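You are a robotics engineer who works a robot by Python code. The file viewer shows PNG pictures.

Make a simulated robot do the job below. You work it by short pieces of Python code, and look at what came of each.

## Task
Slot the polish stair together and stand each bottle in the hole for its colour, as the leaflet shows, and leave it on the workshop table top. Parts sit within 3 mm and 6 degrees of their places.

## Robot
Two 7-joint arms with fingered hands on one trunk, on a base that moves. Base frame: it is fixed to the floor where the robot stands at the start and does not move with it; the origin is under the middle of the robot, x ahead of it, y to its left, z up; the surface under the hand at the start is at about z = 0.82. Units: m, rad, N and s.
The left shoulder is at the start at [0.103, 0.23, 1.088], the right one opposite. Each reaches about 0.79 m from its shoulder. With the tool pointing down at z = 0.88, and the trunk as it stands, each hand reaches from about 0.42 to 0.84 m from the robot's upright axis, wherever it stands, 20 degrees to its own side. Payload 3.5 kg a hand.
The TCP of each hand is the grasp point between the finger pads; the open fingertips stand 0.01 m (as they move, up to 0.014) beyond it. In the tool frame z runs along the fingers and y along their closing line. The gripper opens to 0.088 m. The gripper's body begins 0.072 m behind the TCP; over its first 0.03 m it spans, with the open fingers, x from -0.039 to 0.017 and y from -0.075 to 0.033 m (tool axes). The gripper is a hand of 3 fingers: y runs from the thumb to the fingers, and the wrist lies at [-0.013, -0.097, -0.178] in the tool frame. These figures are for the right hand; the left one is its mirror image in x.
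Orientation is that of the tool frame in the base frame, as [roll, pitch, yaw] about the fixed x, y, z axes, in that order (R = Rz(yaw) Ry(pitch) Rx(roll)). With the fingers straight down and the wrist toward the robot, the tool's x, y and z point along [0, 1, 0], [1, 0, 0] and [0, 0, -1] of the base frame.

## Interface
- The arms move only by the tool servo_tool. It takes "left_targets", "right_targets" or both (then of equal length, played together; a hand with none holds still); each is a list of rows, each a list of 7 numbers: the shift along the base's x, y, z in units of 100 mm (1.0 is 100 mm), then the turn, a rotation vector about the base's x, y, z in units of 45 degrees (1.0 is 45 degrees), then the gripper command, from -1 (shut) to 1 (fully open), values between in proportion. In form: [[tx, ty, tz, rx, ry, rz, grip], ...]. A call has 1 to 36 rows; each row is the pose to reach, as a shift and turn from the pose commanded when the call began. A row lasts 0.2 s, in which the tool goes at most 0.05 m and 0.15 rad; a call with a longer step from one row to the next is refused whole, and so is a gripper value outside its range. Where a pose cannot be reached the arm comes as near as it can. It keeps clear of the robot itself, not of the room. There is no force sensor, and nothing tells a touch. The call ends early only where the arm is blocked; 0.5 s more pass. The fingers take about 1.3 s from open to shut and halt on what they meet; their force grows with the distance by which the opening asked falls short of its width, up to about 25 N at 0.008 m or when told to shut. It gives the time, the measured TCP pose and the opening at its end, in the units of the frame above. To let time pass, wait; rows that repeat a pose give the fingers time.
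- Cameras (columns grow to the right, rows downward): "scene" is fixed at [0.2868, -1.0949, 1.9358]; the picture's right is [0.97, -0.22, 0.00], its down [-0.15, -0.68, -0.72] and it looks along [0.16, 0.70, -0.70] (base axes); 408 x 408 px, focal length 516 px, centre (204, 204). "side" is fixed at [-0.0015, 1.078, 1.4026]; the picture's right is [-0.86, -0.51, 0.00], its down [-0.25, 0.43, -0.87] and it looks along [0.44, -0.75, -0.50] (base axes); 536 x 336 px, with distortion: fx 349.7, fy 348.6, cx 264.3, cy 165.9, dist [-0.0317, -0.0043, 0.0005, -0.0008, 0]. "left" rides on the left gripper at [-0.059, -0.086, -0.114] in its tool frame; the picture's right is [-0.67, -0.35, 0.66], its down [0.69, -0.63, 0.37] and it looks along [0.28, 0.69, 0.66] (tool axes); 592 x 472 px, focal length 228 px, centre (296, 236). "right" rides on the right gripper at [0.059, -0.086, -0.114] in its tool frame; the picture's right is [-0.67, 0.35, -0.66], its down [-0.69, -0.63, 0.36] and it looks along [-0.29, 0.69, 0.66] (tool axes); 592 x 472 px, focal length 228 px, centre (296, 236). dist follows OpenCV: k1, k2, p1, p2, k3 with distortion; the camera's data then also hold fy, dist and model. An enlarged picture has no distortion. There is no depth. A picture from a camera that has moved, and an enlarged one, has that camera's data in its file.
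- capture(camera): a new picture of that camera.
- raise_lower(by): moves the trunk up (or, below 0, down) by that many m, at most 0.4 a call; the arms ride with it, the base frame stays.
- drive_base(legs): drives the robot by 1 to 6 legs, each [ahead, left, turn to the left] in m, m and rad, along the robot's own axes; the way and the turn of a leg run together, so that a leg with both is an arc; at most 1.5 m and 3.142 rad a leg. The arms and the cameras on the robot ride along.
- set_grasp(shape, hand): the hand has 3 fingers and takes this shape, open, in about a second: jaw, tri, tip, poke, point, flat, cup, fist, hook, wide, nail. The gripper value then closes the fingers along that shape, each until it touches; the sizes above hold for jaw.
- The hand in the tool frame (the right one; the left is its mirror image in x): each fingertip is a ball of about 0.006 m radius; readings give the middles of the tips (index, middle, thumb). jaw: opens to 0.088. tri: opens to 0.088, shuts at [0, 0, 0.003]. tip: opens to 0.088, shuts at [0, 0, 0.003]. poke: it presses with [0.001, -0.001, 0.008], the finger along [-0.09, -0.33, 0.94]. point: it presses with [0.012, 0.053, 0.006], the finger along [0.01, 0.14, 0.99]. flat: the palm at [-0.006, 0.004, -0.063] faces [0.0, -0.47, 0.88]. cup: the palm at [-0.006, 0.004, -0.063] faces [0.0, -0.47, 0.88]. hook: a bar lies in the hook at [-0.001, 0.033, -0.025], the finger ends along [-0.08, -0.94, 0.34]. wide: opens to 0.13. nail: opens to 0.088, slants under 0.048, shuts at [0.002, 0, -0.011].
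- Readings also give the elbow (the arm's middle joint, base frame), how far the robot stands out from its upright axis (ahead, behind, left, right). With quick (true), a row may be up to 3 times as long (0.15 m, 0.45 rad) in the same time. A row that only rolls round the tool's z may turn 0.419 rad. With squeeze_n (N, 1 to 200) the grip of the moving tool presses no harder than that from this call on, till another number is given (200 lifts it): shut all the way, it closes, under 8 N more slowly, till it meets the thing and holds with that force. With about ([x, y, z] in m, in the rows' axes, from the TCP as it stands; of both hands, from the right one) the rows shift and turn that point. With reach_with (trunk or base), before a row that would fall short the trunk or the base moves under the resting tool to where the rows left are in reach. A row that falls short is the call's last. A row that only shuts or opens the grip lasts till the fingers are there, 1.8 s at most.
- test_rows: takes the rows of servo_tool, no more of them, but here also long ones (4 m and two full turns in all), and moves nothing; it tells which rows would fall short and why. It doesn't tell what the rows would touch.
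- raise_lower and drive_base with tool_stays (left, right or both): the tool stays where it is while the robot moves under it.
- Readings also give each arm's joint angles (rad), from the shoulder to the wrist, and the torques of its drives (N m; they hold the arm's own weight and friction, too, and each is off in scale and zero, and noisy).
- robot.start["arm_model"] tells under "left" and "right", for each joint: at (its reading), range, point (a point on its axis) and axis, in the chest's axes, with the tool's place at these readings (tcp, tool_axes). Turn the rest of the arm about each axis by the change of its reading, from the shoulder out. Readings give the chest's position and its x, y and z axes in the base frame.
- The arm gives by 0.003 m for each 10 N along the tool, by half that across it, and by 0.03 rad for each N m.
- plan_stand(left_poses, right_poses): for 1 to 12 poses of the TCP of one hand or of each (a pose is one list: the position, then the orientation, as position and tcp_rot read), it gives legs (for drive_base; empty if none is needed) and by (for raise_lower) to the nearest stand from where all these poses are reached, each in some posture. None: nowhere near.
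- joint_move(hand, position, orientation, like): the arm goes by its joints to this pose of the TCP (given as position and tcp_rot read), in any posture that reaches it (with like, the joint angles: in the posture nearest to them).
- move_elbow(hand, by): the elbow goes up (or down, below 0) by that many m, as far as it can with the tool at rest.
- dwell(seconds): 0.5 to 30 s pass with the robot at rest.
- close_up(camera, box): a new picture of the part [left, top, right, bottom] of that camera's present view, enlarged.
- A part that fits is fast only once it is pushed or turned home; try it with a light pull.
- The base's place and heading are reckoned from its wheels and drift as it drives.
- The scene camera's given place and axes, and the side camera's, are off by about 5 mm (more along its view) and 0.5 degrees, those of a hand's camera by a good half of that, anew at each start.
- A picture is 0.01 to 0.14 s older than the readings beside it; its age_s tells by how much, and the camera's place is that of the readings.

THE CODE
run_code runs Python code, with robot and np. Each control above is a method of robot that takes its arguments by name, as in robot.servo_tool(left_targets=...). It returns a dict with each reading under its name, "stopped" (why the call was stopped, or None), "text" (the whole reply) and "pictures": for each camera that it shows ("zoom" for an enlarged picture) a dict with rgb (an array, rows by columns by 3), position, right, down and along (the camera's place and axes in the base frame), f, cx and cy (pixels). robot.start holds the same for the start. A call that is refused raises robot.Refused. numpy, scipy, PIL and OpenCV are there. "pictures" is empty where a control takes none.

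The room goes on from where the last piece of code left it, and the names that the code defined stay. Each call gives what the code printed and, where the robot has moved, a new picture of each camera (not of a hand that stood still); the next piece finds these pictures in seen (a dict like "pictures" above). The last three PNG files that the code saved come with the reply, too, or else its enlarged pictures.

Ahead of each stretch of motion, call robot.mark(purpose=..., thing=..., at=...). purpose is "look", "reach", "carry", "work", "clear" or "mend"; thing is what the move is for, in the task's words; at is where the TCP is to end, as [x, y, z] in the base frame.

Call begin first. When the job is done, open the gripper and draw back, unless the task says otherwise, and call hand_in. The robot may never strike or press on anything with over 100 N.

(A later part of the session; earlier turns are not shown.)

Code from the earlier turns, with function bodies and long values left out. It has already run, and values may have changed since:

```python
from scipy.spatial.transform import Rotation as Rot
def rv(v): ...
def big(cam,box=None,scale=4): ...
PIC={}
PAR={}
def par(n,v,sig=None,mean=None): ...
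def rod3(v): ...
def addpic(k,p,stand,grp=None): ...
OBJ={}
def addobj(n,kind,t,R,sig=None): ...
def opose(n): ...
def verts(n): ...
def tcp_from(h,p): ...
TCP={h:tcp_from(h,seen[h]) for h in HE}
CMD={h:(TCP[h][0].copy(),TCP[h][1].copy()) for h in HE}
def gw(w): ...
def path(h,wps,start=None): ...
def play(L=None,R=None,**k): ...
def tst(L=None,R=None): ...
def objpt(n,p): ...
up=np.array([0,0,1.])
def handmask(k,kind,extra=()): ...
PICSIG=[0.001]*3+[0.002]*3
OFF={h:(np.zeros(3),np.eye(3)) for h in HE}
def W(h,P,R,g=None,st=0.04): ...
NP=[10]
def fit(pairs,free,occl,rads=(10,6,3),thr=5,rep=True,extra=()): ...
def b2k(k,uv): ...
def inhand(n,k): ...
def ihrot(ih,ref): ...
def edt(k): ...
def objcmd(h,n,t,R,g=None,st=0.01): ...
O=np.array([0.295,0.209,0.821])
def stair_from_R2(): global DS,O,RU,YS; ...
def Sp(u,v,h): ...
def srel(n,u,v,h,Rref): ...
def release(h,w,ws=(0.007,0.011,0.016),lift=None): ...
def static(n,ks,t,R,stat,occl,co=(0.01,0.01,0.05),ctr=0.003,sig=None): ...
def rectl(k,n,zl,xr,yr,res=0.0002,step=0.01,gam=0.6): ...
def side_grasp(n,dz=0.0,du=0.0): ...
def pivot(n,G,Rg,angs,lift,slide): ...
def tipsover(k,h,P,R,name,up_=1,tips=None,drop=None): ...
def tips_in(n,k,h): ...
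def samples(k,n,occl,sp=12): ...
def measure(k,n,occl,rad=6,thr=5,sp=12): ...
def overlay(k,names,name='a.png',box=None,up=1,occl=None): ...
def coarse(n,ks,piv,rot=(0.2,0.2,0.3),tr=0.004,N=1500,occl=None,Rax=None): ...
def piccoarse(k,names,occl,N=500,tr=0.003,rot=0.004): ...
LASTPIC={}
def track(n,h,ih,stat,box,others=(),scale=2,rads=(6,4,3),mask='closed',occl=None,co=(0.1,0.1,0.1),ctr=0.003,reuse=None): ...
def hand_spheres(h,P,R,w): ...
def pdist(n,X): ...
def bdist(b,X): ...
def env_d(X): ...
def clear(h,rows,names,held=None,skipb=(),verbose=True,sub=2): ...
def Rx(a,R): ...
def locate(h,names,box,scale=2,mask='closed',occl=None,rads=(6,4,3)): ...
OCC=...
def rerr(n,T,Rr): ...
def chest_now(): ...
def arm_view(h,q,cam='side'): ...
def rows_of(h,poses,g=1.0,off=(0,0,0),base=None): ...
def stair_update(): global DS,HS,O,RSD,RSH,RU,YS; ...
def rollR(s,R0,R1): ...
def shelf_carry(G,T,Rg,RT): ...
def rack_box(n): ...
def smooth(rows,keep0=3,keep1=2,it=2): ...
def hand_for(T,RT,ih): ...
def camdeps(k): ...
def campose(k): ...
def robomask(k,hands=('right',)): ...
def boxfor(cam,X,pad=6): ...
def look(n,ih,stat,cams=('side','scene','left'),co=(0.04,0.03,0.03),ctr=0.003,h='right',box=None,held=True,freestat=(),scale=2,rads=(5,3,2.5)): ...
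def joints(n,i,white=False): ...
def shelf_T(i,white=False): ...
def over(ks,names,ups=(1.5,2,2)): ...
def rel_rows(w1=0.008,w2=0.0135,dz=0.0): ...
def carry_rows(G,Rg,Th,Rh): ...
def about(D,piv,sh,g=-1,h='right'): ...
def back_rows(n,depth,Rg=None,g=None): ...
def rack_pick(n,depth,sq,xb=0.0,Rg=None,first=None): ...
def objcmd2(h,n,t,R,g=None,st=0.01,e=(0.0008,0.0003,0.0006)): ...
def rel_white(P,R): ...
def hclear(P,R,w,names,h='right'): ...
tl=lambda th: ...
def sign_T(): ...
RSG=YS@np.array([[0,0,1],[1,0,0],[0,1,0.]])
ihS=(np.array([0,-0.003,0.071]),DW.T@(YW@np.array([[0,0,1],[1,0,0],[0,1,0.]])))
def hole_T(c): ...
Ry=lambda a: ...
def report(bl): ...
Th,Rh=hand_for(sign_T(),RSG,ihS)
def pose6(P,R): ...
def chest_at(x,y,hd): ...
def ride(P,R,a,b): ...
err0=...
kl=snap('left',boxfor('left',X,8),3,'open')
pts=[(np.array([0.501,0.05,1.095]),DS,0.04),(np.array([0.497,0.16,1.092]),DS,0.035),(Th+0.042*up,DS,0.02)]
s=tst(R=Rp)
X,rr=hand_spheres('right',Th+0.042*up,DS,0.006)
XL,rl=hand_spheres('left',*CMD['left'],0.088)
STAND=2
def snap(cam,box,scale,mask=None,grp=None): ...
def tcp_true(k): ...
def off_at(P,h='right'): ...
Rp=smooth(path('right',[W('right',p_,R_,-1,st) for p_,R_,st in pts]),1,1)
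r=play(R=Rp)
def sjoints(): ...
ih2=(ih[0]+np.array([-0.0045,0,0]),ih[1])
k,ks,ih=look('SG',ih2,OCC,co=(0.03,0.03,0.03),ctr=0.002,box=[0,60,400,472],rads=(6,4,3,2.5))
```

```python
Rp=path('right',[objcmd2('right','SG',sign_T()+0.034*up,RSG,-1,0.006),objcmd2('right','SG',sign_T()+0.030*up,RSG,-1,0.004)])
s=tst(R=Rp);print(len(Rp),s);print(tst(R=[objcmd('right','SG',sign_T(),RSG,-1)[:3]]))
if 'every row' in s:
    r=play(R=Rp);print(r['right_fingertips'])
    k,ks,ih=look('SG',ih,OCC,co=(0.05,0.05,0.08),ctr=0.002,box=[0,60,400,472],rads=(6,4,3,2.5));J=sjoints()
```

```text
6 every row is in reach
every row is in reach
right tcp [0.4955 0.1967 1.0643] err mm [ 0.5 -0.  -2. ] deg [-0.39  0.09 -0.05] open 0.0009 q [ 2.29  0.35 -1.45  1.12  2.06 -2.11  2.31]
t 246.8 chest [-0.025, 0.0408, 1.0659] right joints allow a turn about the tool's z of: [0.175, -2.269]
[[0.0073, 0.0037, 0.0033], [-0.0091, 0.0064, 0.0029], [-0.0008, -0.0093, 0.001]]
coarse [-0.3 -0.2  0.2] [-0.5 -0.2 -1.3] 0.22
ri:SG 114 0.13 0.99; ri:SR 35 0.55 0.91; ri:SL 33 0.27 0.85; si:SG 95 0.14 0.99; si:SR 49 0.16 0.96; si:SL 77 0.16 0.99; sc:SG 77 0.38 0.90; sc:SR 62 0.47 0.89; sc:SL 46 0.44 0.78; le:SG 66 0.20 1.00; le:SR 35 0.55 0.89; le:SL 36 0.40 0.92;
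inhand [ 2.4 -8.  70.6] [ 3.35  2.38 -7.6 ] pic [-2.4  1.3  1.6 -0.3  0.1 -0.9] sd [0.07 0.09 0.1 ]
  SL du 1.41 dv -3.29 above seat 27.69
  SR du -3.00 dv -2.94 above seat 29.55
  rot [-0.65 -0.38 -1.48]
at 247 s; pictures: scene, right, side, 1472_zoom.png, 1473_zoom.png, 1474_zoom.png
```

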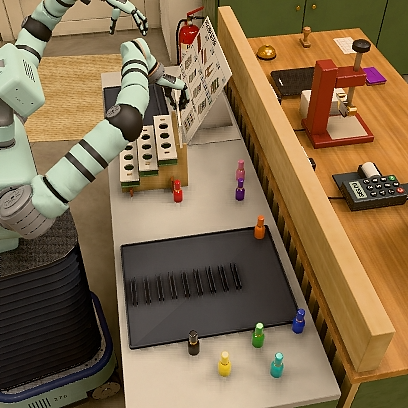

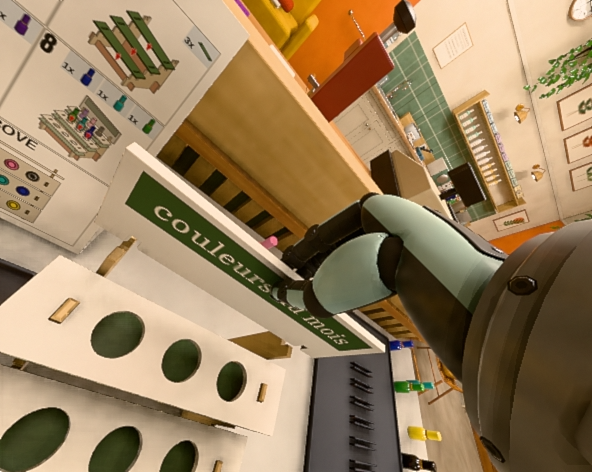

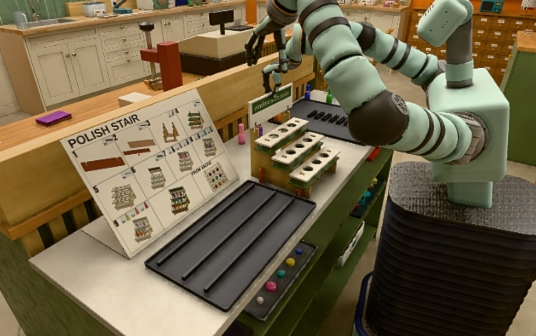

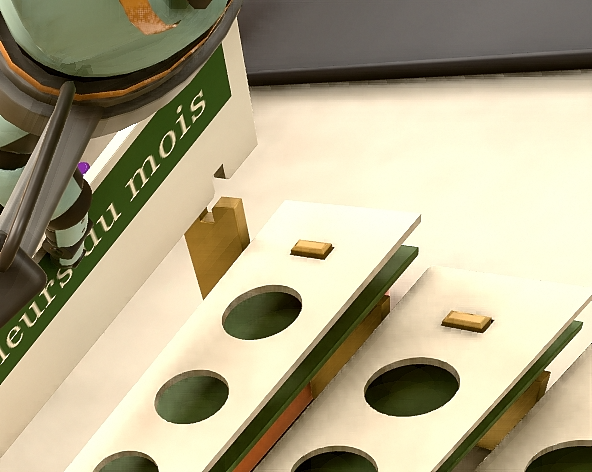

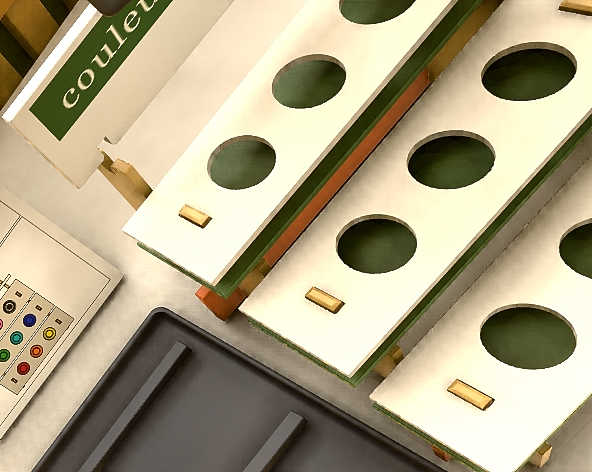

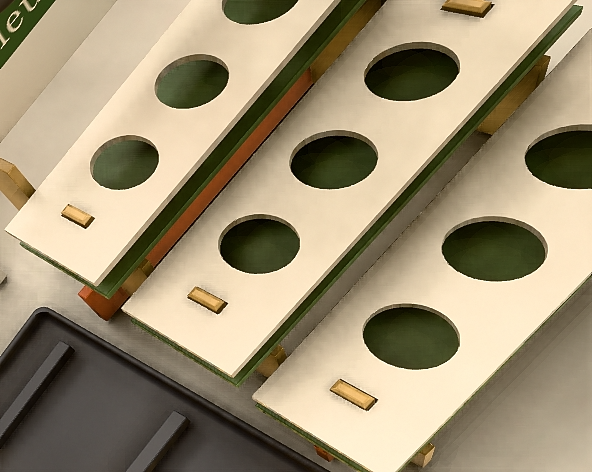

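```python
Rp=path('right',[objcmd('right','SG',sign_T()+0.027*up,RSG,-1,0.003),objcmd('right','SG',sign_T()+0.0235*up,RSG,-1,0.004)])
r=play(R=Rp);print(r['right_fingertips'])
k,ks,ih=look('SG',ih,OCC,co=(0.04,0.04,0.05),ctr=0.002,box=[0,60,400,472],rads=(6,4,3,2.5));J=sjoints()
```

```text
right tcp [0.4967 0.199  1.0617] err mm [0.3 0.  0.6] deg [-0.18  0.09 -0.21] open 0.0009 q [ 2.28  0.35 -1.44  1.13  2.04 -2.08  2.29]
t 247.9 chest [-0.025, 0.0408, 1.0659] right joints allow a turn about the tool's z of: [0.349, -2.269]
[[0.0073, 0.0037, 0.0033], [-0.0091, 0.0064, 0.0029], [-0.0008, -0.0093, 0.001]]
coarse [ 0.   0.1 -0. ] [-0.  0.  0.] 0.19
ri:SG 111 0.10 1.00; ri:SR 35 0.52 0.89; ri:SL 32 0.28 0.94; si:SG 94 0.14 0.99; si:SR 47 0.15 0.96; si:SL 76 0.14 0.96; sc:SG 78 0.39 0.82; sc:SR 62 0.44 0.90; sc:SL 31 0.38 0.94; le:SG 71 0.13 0.97; le:SR 37 0.57 0.86; le:SL 36 0.41 0.92;
inhand [ 2.4 -8.  70.5] [ 3.31  2.38 -7.58] pic [-1.8  1.1 -0.4 -1.3 -0.6 -0.4] sd [0.07 0.09 0.11]
  SL du 0.85 dv -0.02 above seat 24.57
  SR du 0.39 dv 0.25 above seat 24.04
  rot [ 0.16 -0.06 -0.15]
at 248 s; pictures: scene, right, side, 1493_zoom.png, 1494_zoom.png, 1495_zoom.png
```

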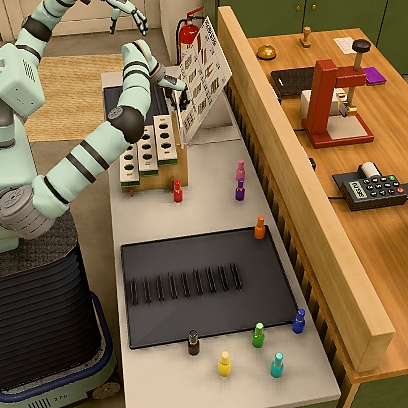

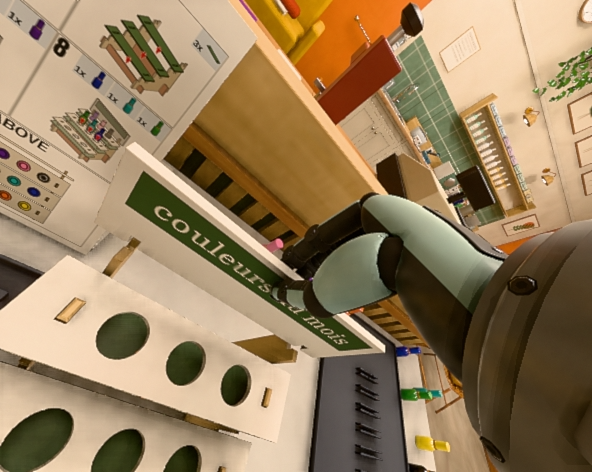

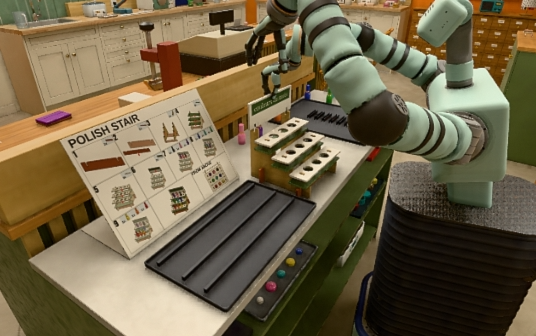

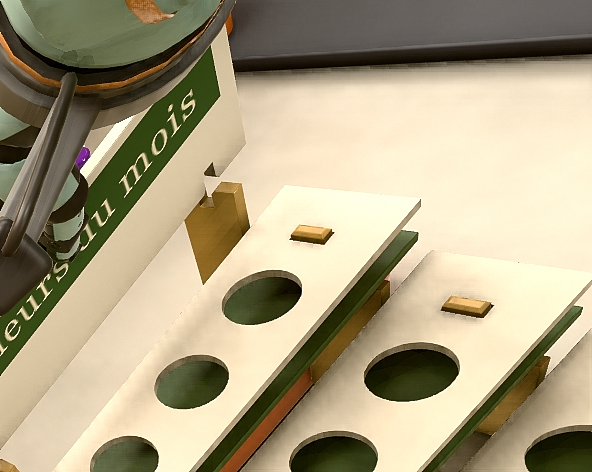

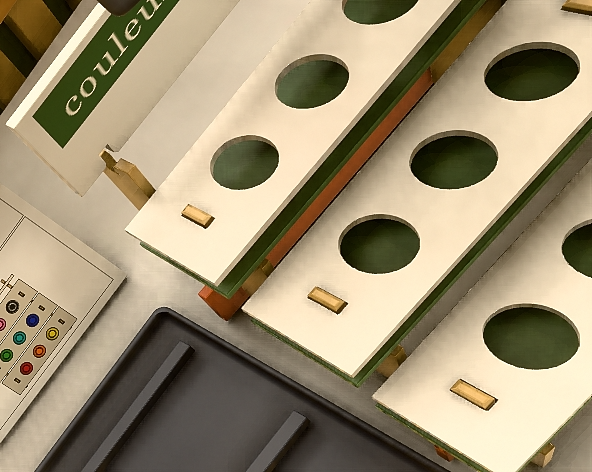

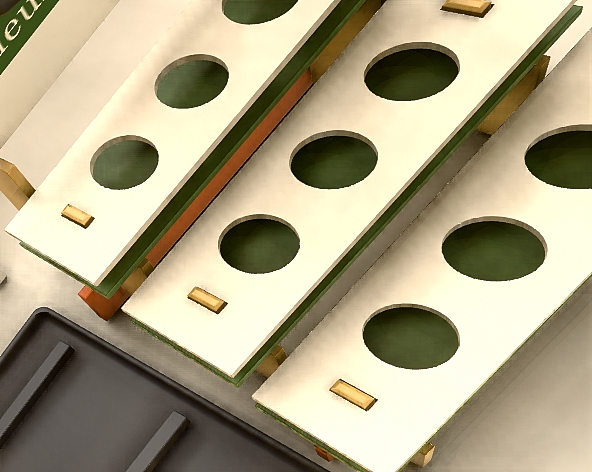

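```python
Rp=path('right',[objcmd('right','SG',sign_T()+0.018*up+YS@np.array([0.0001,0,0]),RSG,-1,0.004),objcmd('right','SG',sign_T()+0.001*up+YS@np.array([0.0002,0,0]),RSG,-1,0.004)])
r=play(R=Rp);print(r['right_fingertips'])
k,ks,ih=look('SG',ih,OCC,co=(0.06,0.06,0.05),ctr=0.003,box=[0,60,400,472],rads=(6,4,3,2.5),freestat=tuple(OCC));J=sjoints()
```

```text
right tcp [0.4963 0.1985 1.0428] err mm [ 0.2 -0.6  4.9] deg [ 0.1  -0.14 -0.48] open 0.0008 q [ 2.24  0.35 -1.45  1.17  2.   -2.05  2.31]
t 249.8 chest [-0.0255, 0.0409, 1.0654] right joints allow a turn about the tool's z of: [0.349, -2.269]
[[0.007, 0.0034, 0.0034], [-0.0091, 0.0064, 0.0029], [0.0011, -0.0092, 0.0026]]
coarse [0.2 0.4 0.8] [ 3.3 -1.9 -1.3] 0.31
ri:SG 110 0.09 1.00; ri:SR 28 0.54 0.93; ri:SL 36 0.34 0.89; si:SG 82 0.23 1.00; si:SR 43 0.19 0.98; si:SL 71 0.19 0.97; sc:SG 79 0.32 0.97; sc:SR 64 0.41 0.94; sc:SL 33 0.33 0.97; le:SG 46 0.09 1.00; le:SR 28 0.44 0.93; le:SL 32 0.43 0.91;
inhand [ 6.9 -6.8 69.1] [ 2.04  6.04 -6.31] pic [-1.4  0.8 -0.8 -1.5 -0.6  0.7] sd [0.21 0.27 0.15]
  SL du 4.11 dv 0.58 above seat 12.20
  SR du 0.32 dv 0.71 above seat 0.60
  rot [ 3.89 -1.75 -1.33]
at 250 s; pictures: scene, right, side, 1514_zoom.png, 1515_zoom.png, 1516_zoom.png
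```

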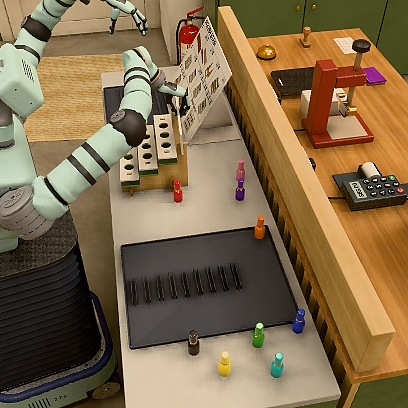

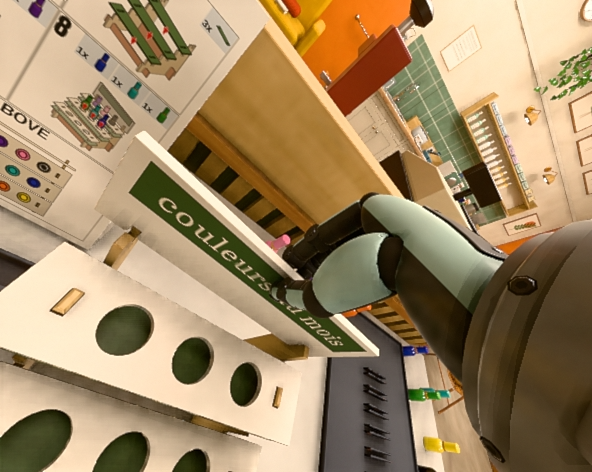

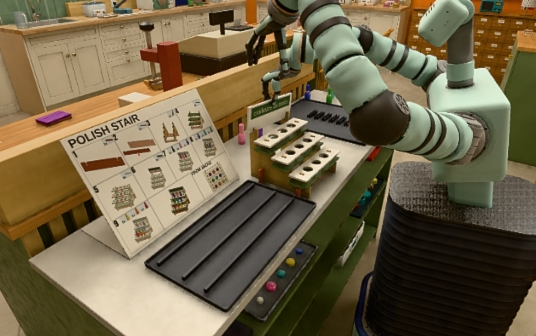

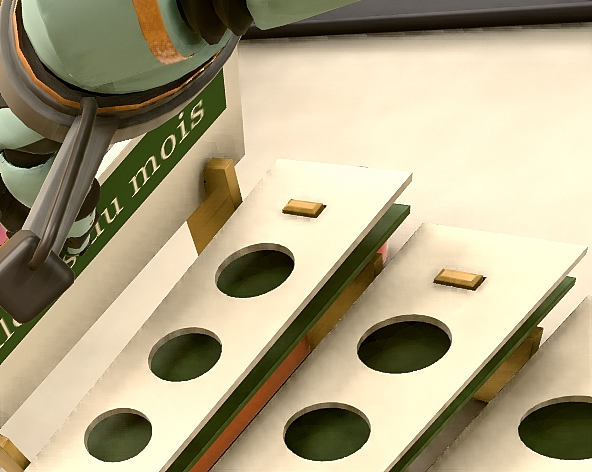

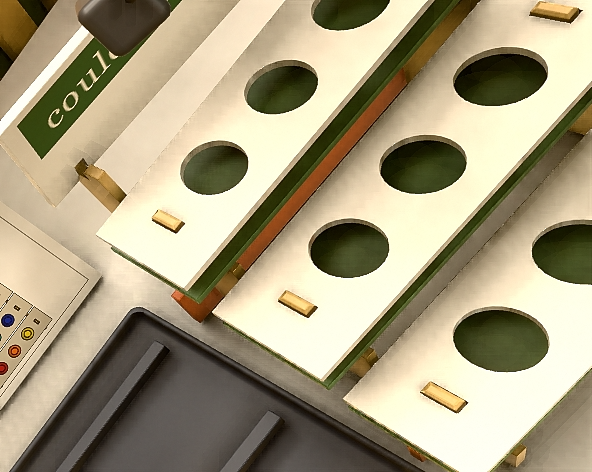

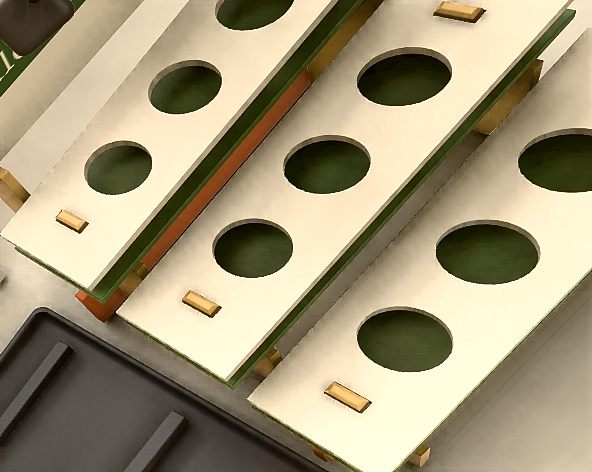

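```python
pv=objpt('SG',[-0.085,0.012,0]);print(YS.T@(pv-O))
Rp=[about(np.eye(3),pv,0.004*up),about(rv([0,0,np.radians(0.5)]),pv,0.0062*up),about(rv([0,0,np.radians(1.2)]),pv,0.0062*up)]
robot.mark(purpose='mend',thing='sign',at=[float(x) for x in Rp[-1][0]])
r=play(R=Rp);print(r['right_fingertips'])
k,ks,ih=look('SG',ih,OCC,co=(0.06,0.06,0.05),ctr=0.002,box=[0,60,400,472],rads=(6,4,3,2.5),freestat=tuple(OCC));J=sjoints()
```

```text
[ 0.1953 -0.0814  0.1583]
right tcp [0.4955 0.1992 1.0427] err mm [ 1.2 -0.1 -1.3] deg [-0.42  0.03 -0.39] open 0.0008 q [ 2.25  0.36 -1.44  1.18  2.   -2.05  2.29]
t 250.6 chest [-0.0236, 0.0394, 1.0657] right joints allow a turn about the tool's z of: [0.349, -2.269]
[[0.0066, 0.0038, 0.0034], [-0.0091, 0.0064, 0.0029], [0.0011, -0.0092, 0.0026]]
coarse [-0.1 -0.  -0.6] [ 0.2 -0.9 -1. ] 0.27
ri:SG 110 0.10 0.99; ri:SR 29 0.38 0.90; ri:SL 35 0.39 0.86; si:SG 86 0.20 0.99; si:SR 43 0.15 0.98; si:SL 71 0.20 0.96; sc:SG 80 0.28 1.00; sc:SR 66 0.34 0.94; sc:SL 35 0.40 0.97; le:SG 49 0.19 0.98; le:SR 23 0.33 0.91; le:SL 30 0.39 0.93;
inhand [ 7.6 -5.8 70.1] [ 1.18  6.34 -5.32] pic [-1.   1.   0.4  0.8  0.1 -4.1] sd [0.21 0.27 0.15]
  SL du 4.20 dv 0.64 above seat 12.08
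  SR du 0.51 dv 0.73 above seat 0.78
  rot [ 3.77 -2.43 -1.28]
at 251 s; pictures: scene, side, 1535_zoom.png, 1536_zoom.png, 1537_zoom.png
```

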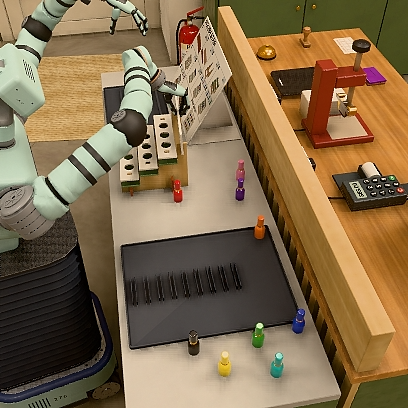

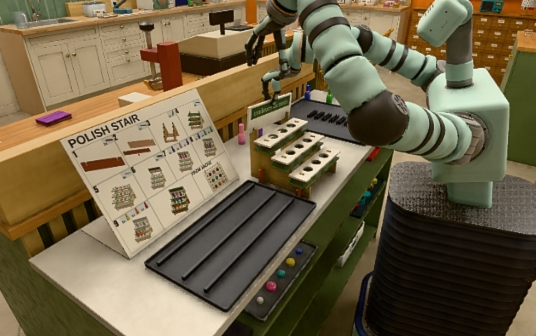

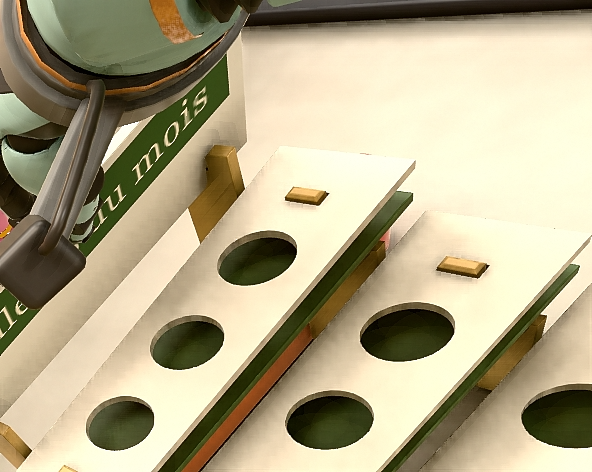

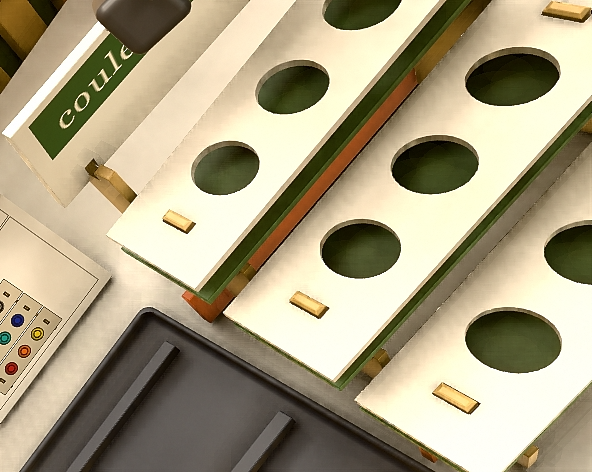

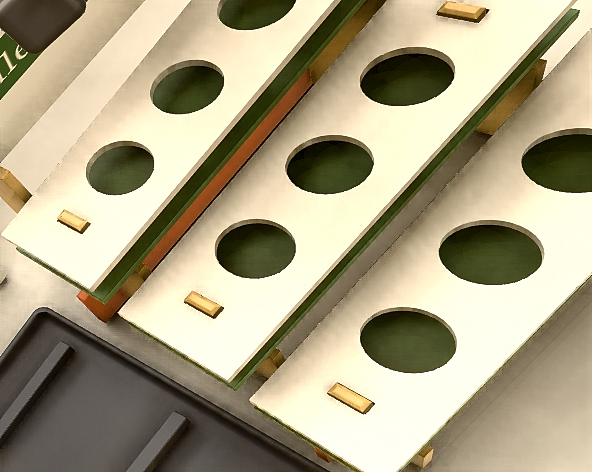

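```python
Rp=[about(np.eye(3),pv,0.0035*up)]
r=play(R=Rp);print(r['right_fingertips'])
k,ks,ih=look('SG',ih,OCC,co=(0.06,0.06,0.05),ctr=0.002,box=[0,60,400,472],rads=(6,4,3,2.5),freestat=tuple(OCC));J=sjoints()
```

```text
right tcp [0.4954 0.2006 1.0461] err mm [ 1.   1.3 -1.4] deg [-0.45  0.05 -0.26] open 0.0008 q [ 2.26  0.36 -1.44  1.17  2.01 -2.05  2.29]
t 251.2 chest [-0.0238, 0.0398, 1.0658] right joints allow a turn about the tool's z of: [0.349, -2.269]
[[0.0066, 0.0038, 0.0034], [-0.0091, 0.0064, 0.0029], [0.0011, -0.0092, 0.0026]]
coarse [-0.8 -0.   0.5] [-2.7 -0.1  0.2] 0.28
ri:SG 111 0.09 0.99; ri:SR 30 0.37 0.90; ri:SL 30 0.37 0.83; si:SG 88 0.19 0.99; si:SR 47 0.17 0.96; si:SL 72 0.15 0.97; sc:SG 79 0.28 0.99; sc:SR 67 0.39 0.94; sc:SL 36 0.38 0.97; le:SG 56 0.13 0.95; le:SR 28 0.35 0.86; le:SL 32 0.38 0.94;
inhand [ 4.4 -5.4 70.3] [ 0.82  3.55 -5.63] pic [-2.4  1.1  0.8 -0.1  0.7 -1.1] sd [0.21 0.27 0.15]
  SL du 1.88 dv 0.39 above seat 11.28
  SR du 0.17 dv -0.02 above seat 8.58
  rot [ 0.88 -2.57 -0.75]
at 251 s; pictures: scene, right, side, 1556_zoom.png, 1557_zoom.png, 1558_zoom.png
```

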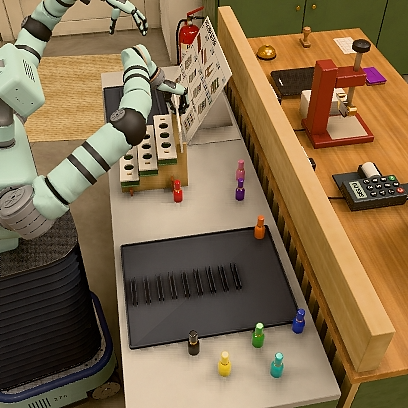

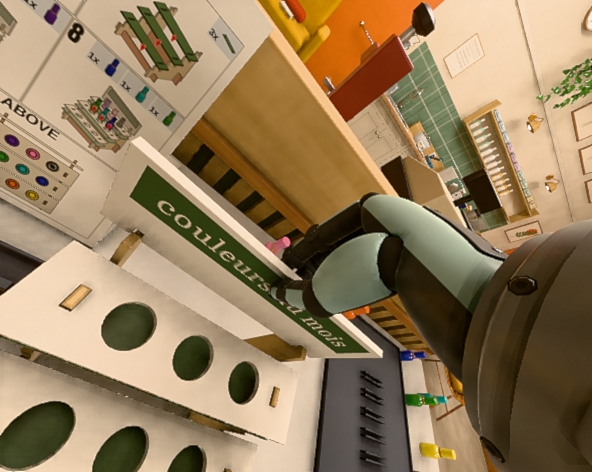

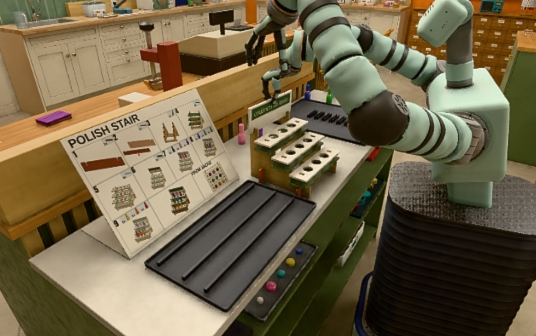

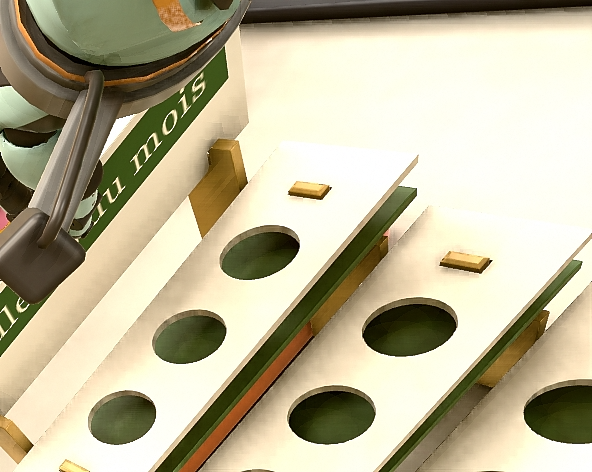

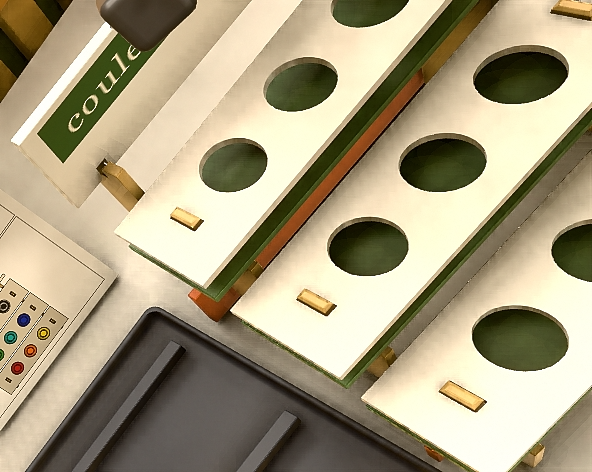

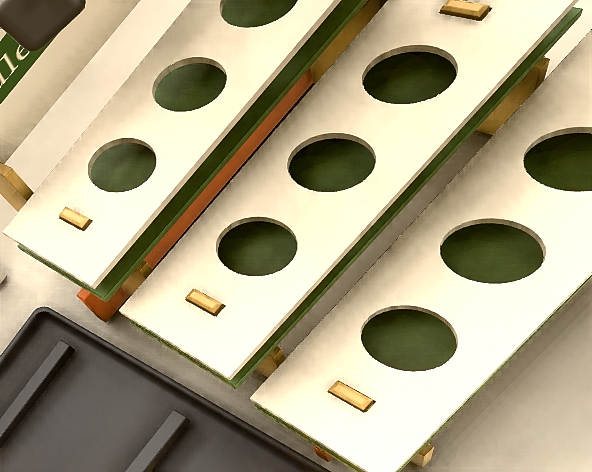

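```python
pv=CMD['right'][0].copy();D=rv([0,0,np.radians(1.3)])
Rp=[about(D,pv,0.0005*up),about(D,pv,-0.002*up+YS@np.array([0.0003,0,0])),about(D,pv,-0.005*up+YS@np.array([0.0008,0,0]))]
robot.mark(purpose='carry',thing='sign',at=[float(x) for x in Th])
r=play(R=Rp);print(r['right_fingertips'])
k,ks,ih=look('SG',ih,OCC,co=(0.06,0.06,0.05),ctr=0.002,box=[0,60,400,472],rads=(6,4,3,2.5),freestat=tuple(OCC));J=sjoints()
```

```text
right tcp [0.4967 0.1995 1.0432] err mm [1.5 0.2 0.7] deg [-0.03 -0.   -0.4 ] open 0.0008 q [ 2.24  0.37 -1.44  1.2   1.98 -2.03  2.27]
t 252.2 chest [-0.0236, 0.0396, 1.0658] right joints allow a turn about the tool's z of: [0.349, -2.269]
[[0.0066, 0.0038, 0.0034], [-0.0091, 0.0064, 0.0029], [0.0011, -0.0092, 0.0026]]
coarse [-0.2  0.5  0.2] [ 0.8  1.5 -1. ] 0.25
ri:SG 108 0.07 1.00; ri:SR 28 0.37 0.89; ri:SL 30 0.38 0.93; si:SG 86 0.23 0.99; si:SR 47 0.19 0.94; si:SL 68 0.18 0.99; sc:SG 77 0.31 0.92; sc:SR 64 0.43 0.92; sc:SL 31 0.34 0.90; le:SG 54 0.19 0.94; le:SR 25 0.24 0.92; le:SL 31 0.29 0.87;
inhand [ 5.3 -7.4 70.3] [ 2.53  4.26 -4.74] pic [-2.5  1.2  0.1 -1.   0.1  2. ] sd [0.21 0.27 0.15]
  SL du 0.89 dv 0.49 above seat 9.46
  SR du 0.53 dv 0.32 above seat 3.23
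  rot [ 2.09 -0.95 -0.32]
at 252 s; pictures: scene, right, side, 1577_zoom.png, 1578_zoom.png, 1579_zoom.png
```

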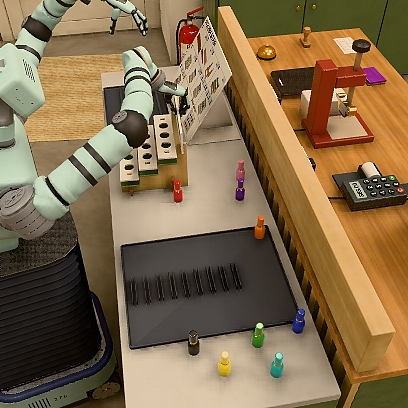

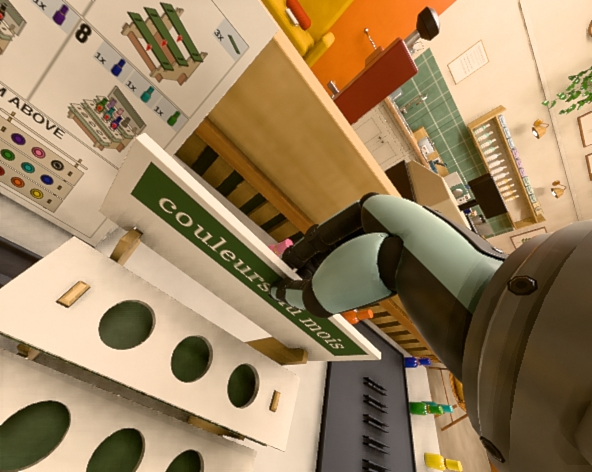

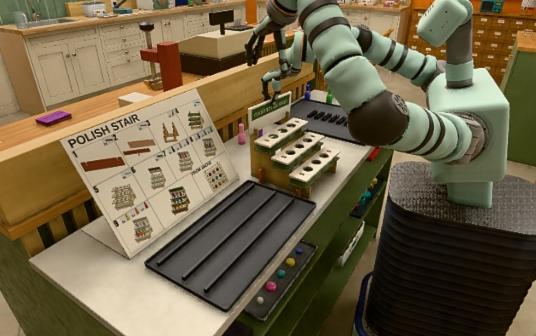

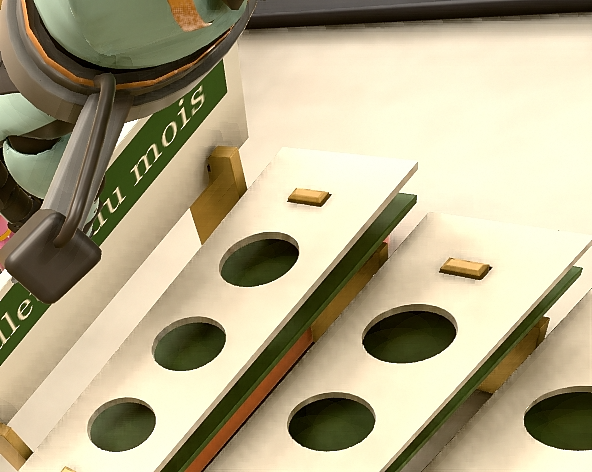

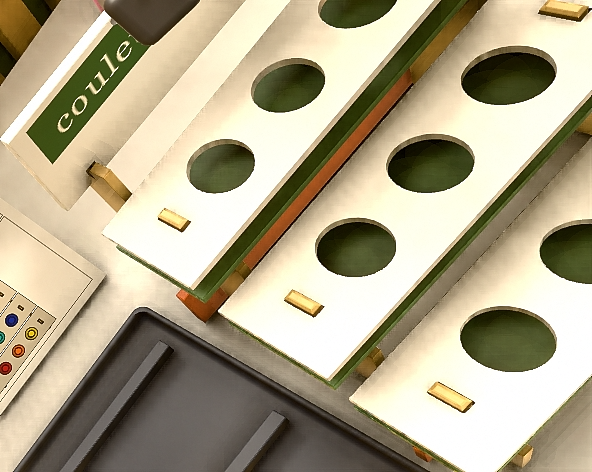

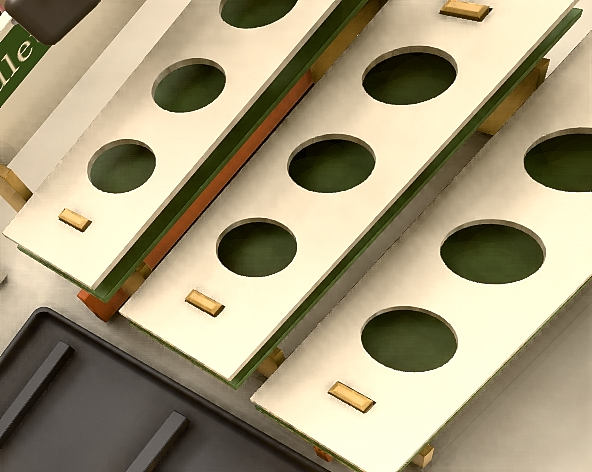

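```python
stair_update();RSG=YS@np.array([[0,0,1],[1,0,0],[0,1,0.]])
Rp=path('right',[objcmd('right','SG',sign_T()+YS@np.array([0.0002,0.0001,-0.0003]),RSG,-1,0.0025)])
r=play(R=Rp);print(len(Rp),r['right_fingertips'])
k,ks,ih=look('SG',ih,OCC,co=(0.06,0.06,0.05),ctr=0.002,box=[0,60,400,472],rads=(6,4,3,2.5),freestat=tuple(OCC));J=sjoints()
```

```text
O [0.2991 0.2181 0.8205] -5.206832632456708 span 0.16979242011789564
right tcp [0.4974 0.2024 1.037 ] err mm [1.4 1.  1.1] deg [-0.16 -0.07  0.01] open 0.0008 q [ 2.23  0.34 -1.44  1.15  1.99 -2.05  2.23]
t 253.1 chest [-0.0238, 0.0397, 1.0658] right joints allow a turn about the tool's z of: [0.349, -2.094]
3 [[0.0066, 0.0038, 0.0034], [-0.0091, 0.0064, 0.0029], [0.0011, -0.0092, 0.0026]]
coarse [-0.1 -0.3 -0. ] [-0.2  0.5 -0.3] 0.25
ri:SG 106 0.09 0.99; ri:SR 26 0.40 0.88; ri:SL 29 0.31 0.93; si:SG 85 0.21 1.00; si:SR 39 0.20 0.95; si:SL 66 0.18 0.98; sc:SG 74 0.40 0.80; sc:SR 58 0.42 0.90; sc:SL 29 0.31 0.97; le:SG 50 0.09 0.94; le:SR 18 0.42 0.89; le:SL 30 0.35 0.93;
inhand [ 4.8 -7.7 70.3] [ 2.83  3.85 -4.41] pic [-1.9 -0.1  0.  -0.8  1.6  1.3] sd [0.21 0.28 0.15]
  SL du 0.14 dv 0.26 above seat -0.74
  SR du 0.23 dv -0.07 above seat 0.72
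  rot [-0.5   0.33  0.02]
at 253 s; pictures: scene, right, side, 1596_zoom.png, 1597_zoom.png, 1598_zoom.png
```

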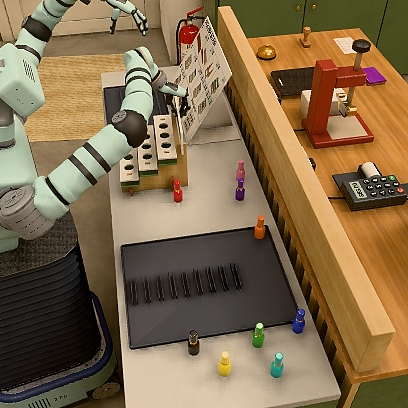

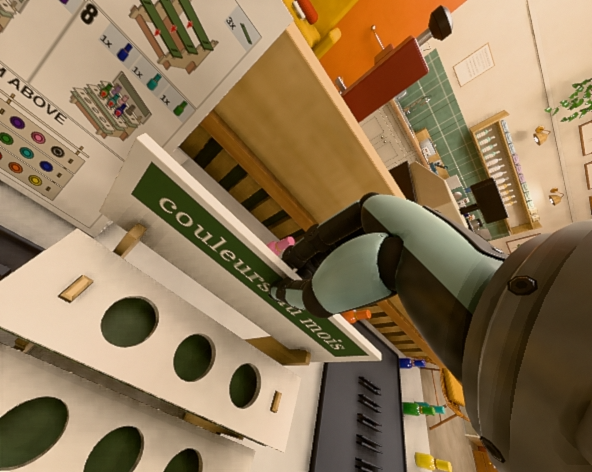

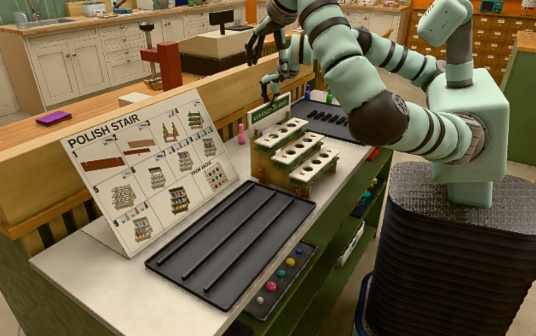

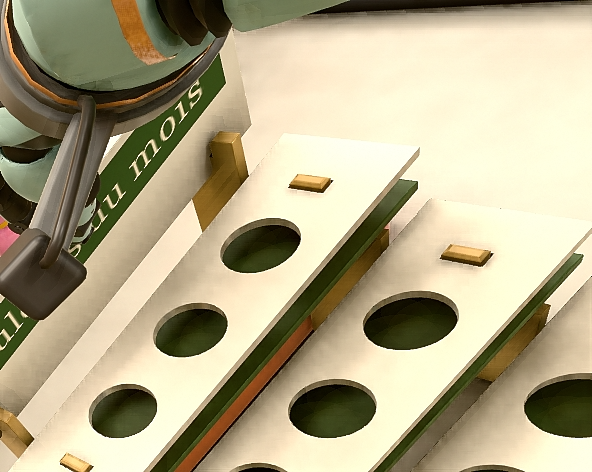

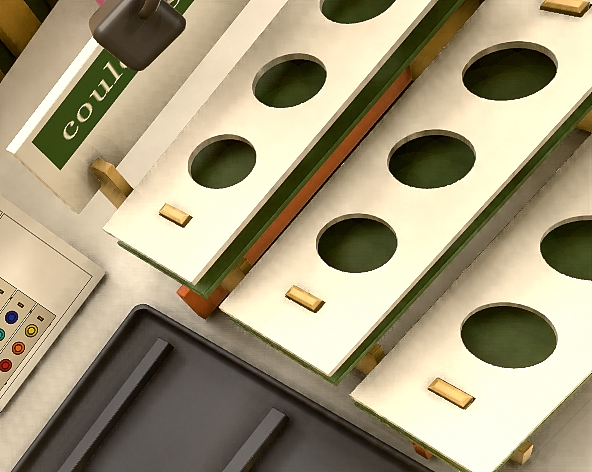

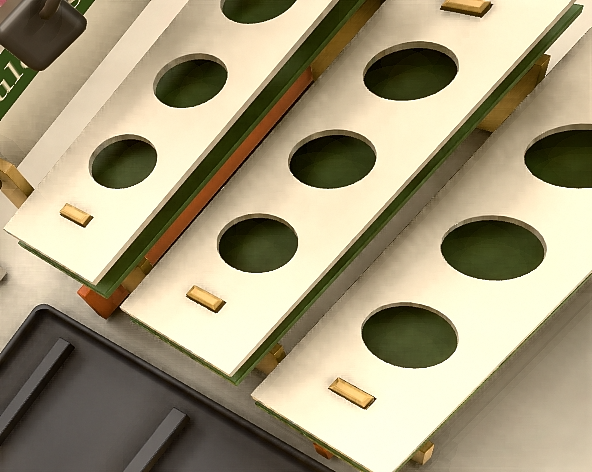

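```python
P0,R0=CMD['right'];u_=YS@np.array([1.,0,0])
Rp=[(P0,R0,gw(0.018)),(P0+0.010*up-0.002*u_,R0,gw(0.022)),(P0+0.032*up-0.004*u_+[0,-0.004,0],R0,gw(0.028))]
s=tst(R=Rp);print(s)
robot.mark(purpose='clear',thing='sign',at=[float(x) for x in Rp[-1][0]])
r=play(R=Rp)
k,ks,_=look('SG',ih,OCC,co=(0.03,0.08,0.03),ctr=0.003,box=[0,60,400,472],rads=(6,4,3,2.5),freestat=tuple(OCC),held=False);J=sjoints();stair_update()
for n_,i_,w_ in(('G1',0,0),('G2',1,0),('G3',2,0),('W1',0,1),('W2',1,1),('W3',2,1)): print(n_);joints(n_,i_,bool(w_))
over([k]+ks,['SG']+OCC,ups=(1.2,1.6,1.6))
```

```text
every row is in reach
right tcp [0.4925 0.1974 1.0691] err mm [ 0.5 -0.3  1.2] deg [-0.1  -0.    0.14] open 0.0248 q [ 2.28  0.36 -1.42  1.13  2.05 -2.09  2.22]
t 254.9 chest [-0.0244, 0.0403, 1.0657] right joints allow a turn about the tool's z of: [0.349, -2.094]
coarse [-0.1 -0.3 -0.5] [ 0.5 -0.4  0.1] 0.18
ri:SG 100 0.19 0.98; ri:SR 25 0.42 0.92; ri:SL 26 0.35 0.88; si:SG 98 0.20 0.99; si:SR 38 0.15 0.89; si:SL 70 0.15 0.99; sc:SG 91 0.30 0.76; sc:SR 58 0.40 0.90; sc:SL 37 0.31 0.97; le:SG 82 0.15 0.95; le:SR 27 0.33 0.89; le:SL 30 0.31 0.97;
inhand [  9.4  -3.9 102.2] [ 2.42  4.22 -4.33] pic [-2.5  1.6 -0.9  0.5  0.7  0.1] sd [0.21 0.28 0.15]
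  SL du 0.30 dv 0.12 above seat -0.80
  SR du 0.40 dv -0.15 above seat -0.78
  rot [-0.01 -0.07  0.02]
O [0.299  0.2162 0.8205] -5.208343183587953 span 0.16992694282643078
G1
  SL mortise du 1.58 dv -2.91 above seat -1.83
  SR mortise du 0.02 dv -2.71 above seat 1.64
  rot [-1.15 -0.27 -0.51]
G2
  SL mortise du 0.28 dv 0.07 above seat 0.05
  SR mortise du 0.34 dv 0.08 above seat -0.04
  rot [0.04 0.4  0.02]
G3
  SL mortise du 0.53 dv 0.25 above seat -0.03
  SR mortise du 0.11 dv 0.10 above seat 0.05
  rot [-0.03 -0.06 -0.14]
W1
  SL mortise du -0.56 dv -0.31 above seat -0.30
  SR mortise du -0.48 dv -0.24 above seat -0.18
  rot [-0.02  0.23  0.04]
W2
  SL mortise du -0.56 dv -0.05 above seat -0.02
  SR mortise du -0.41 dv -0.14 above seat -0.08
  rot [0.03 0.37 0.05]
W3
  SL mortise du -0.52 dv 0.12 above seat 0.09
  SR mortise du -0.13 dv -0.12 above seat 0.03
  rot [0.02 0.26 0.13]
at 255 s; pictures: scene, right, side, a.png, b.png, c.png
```

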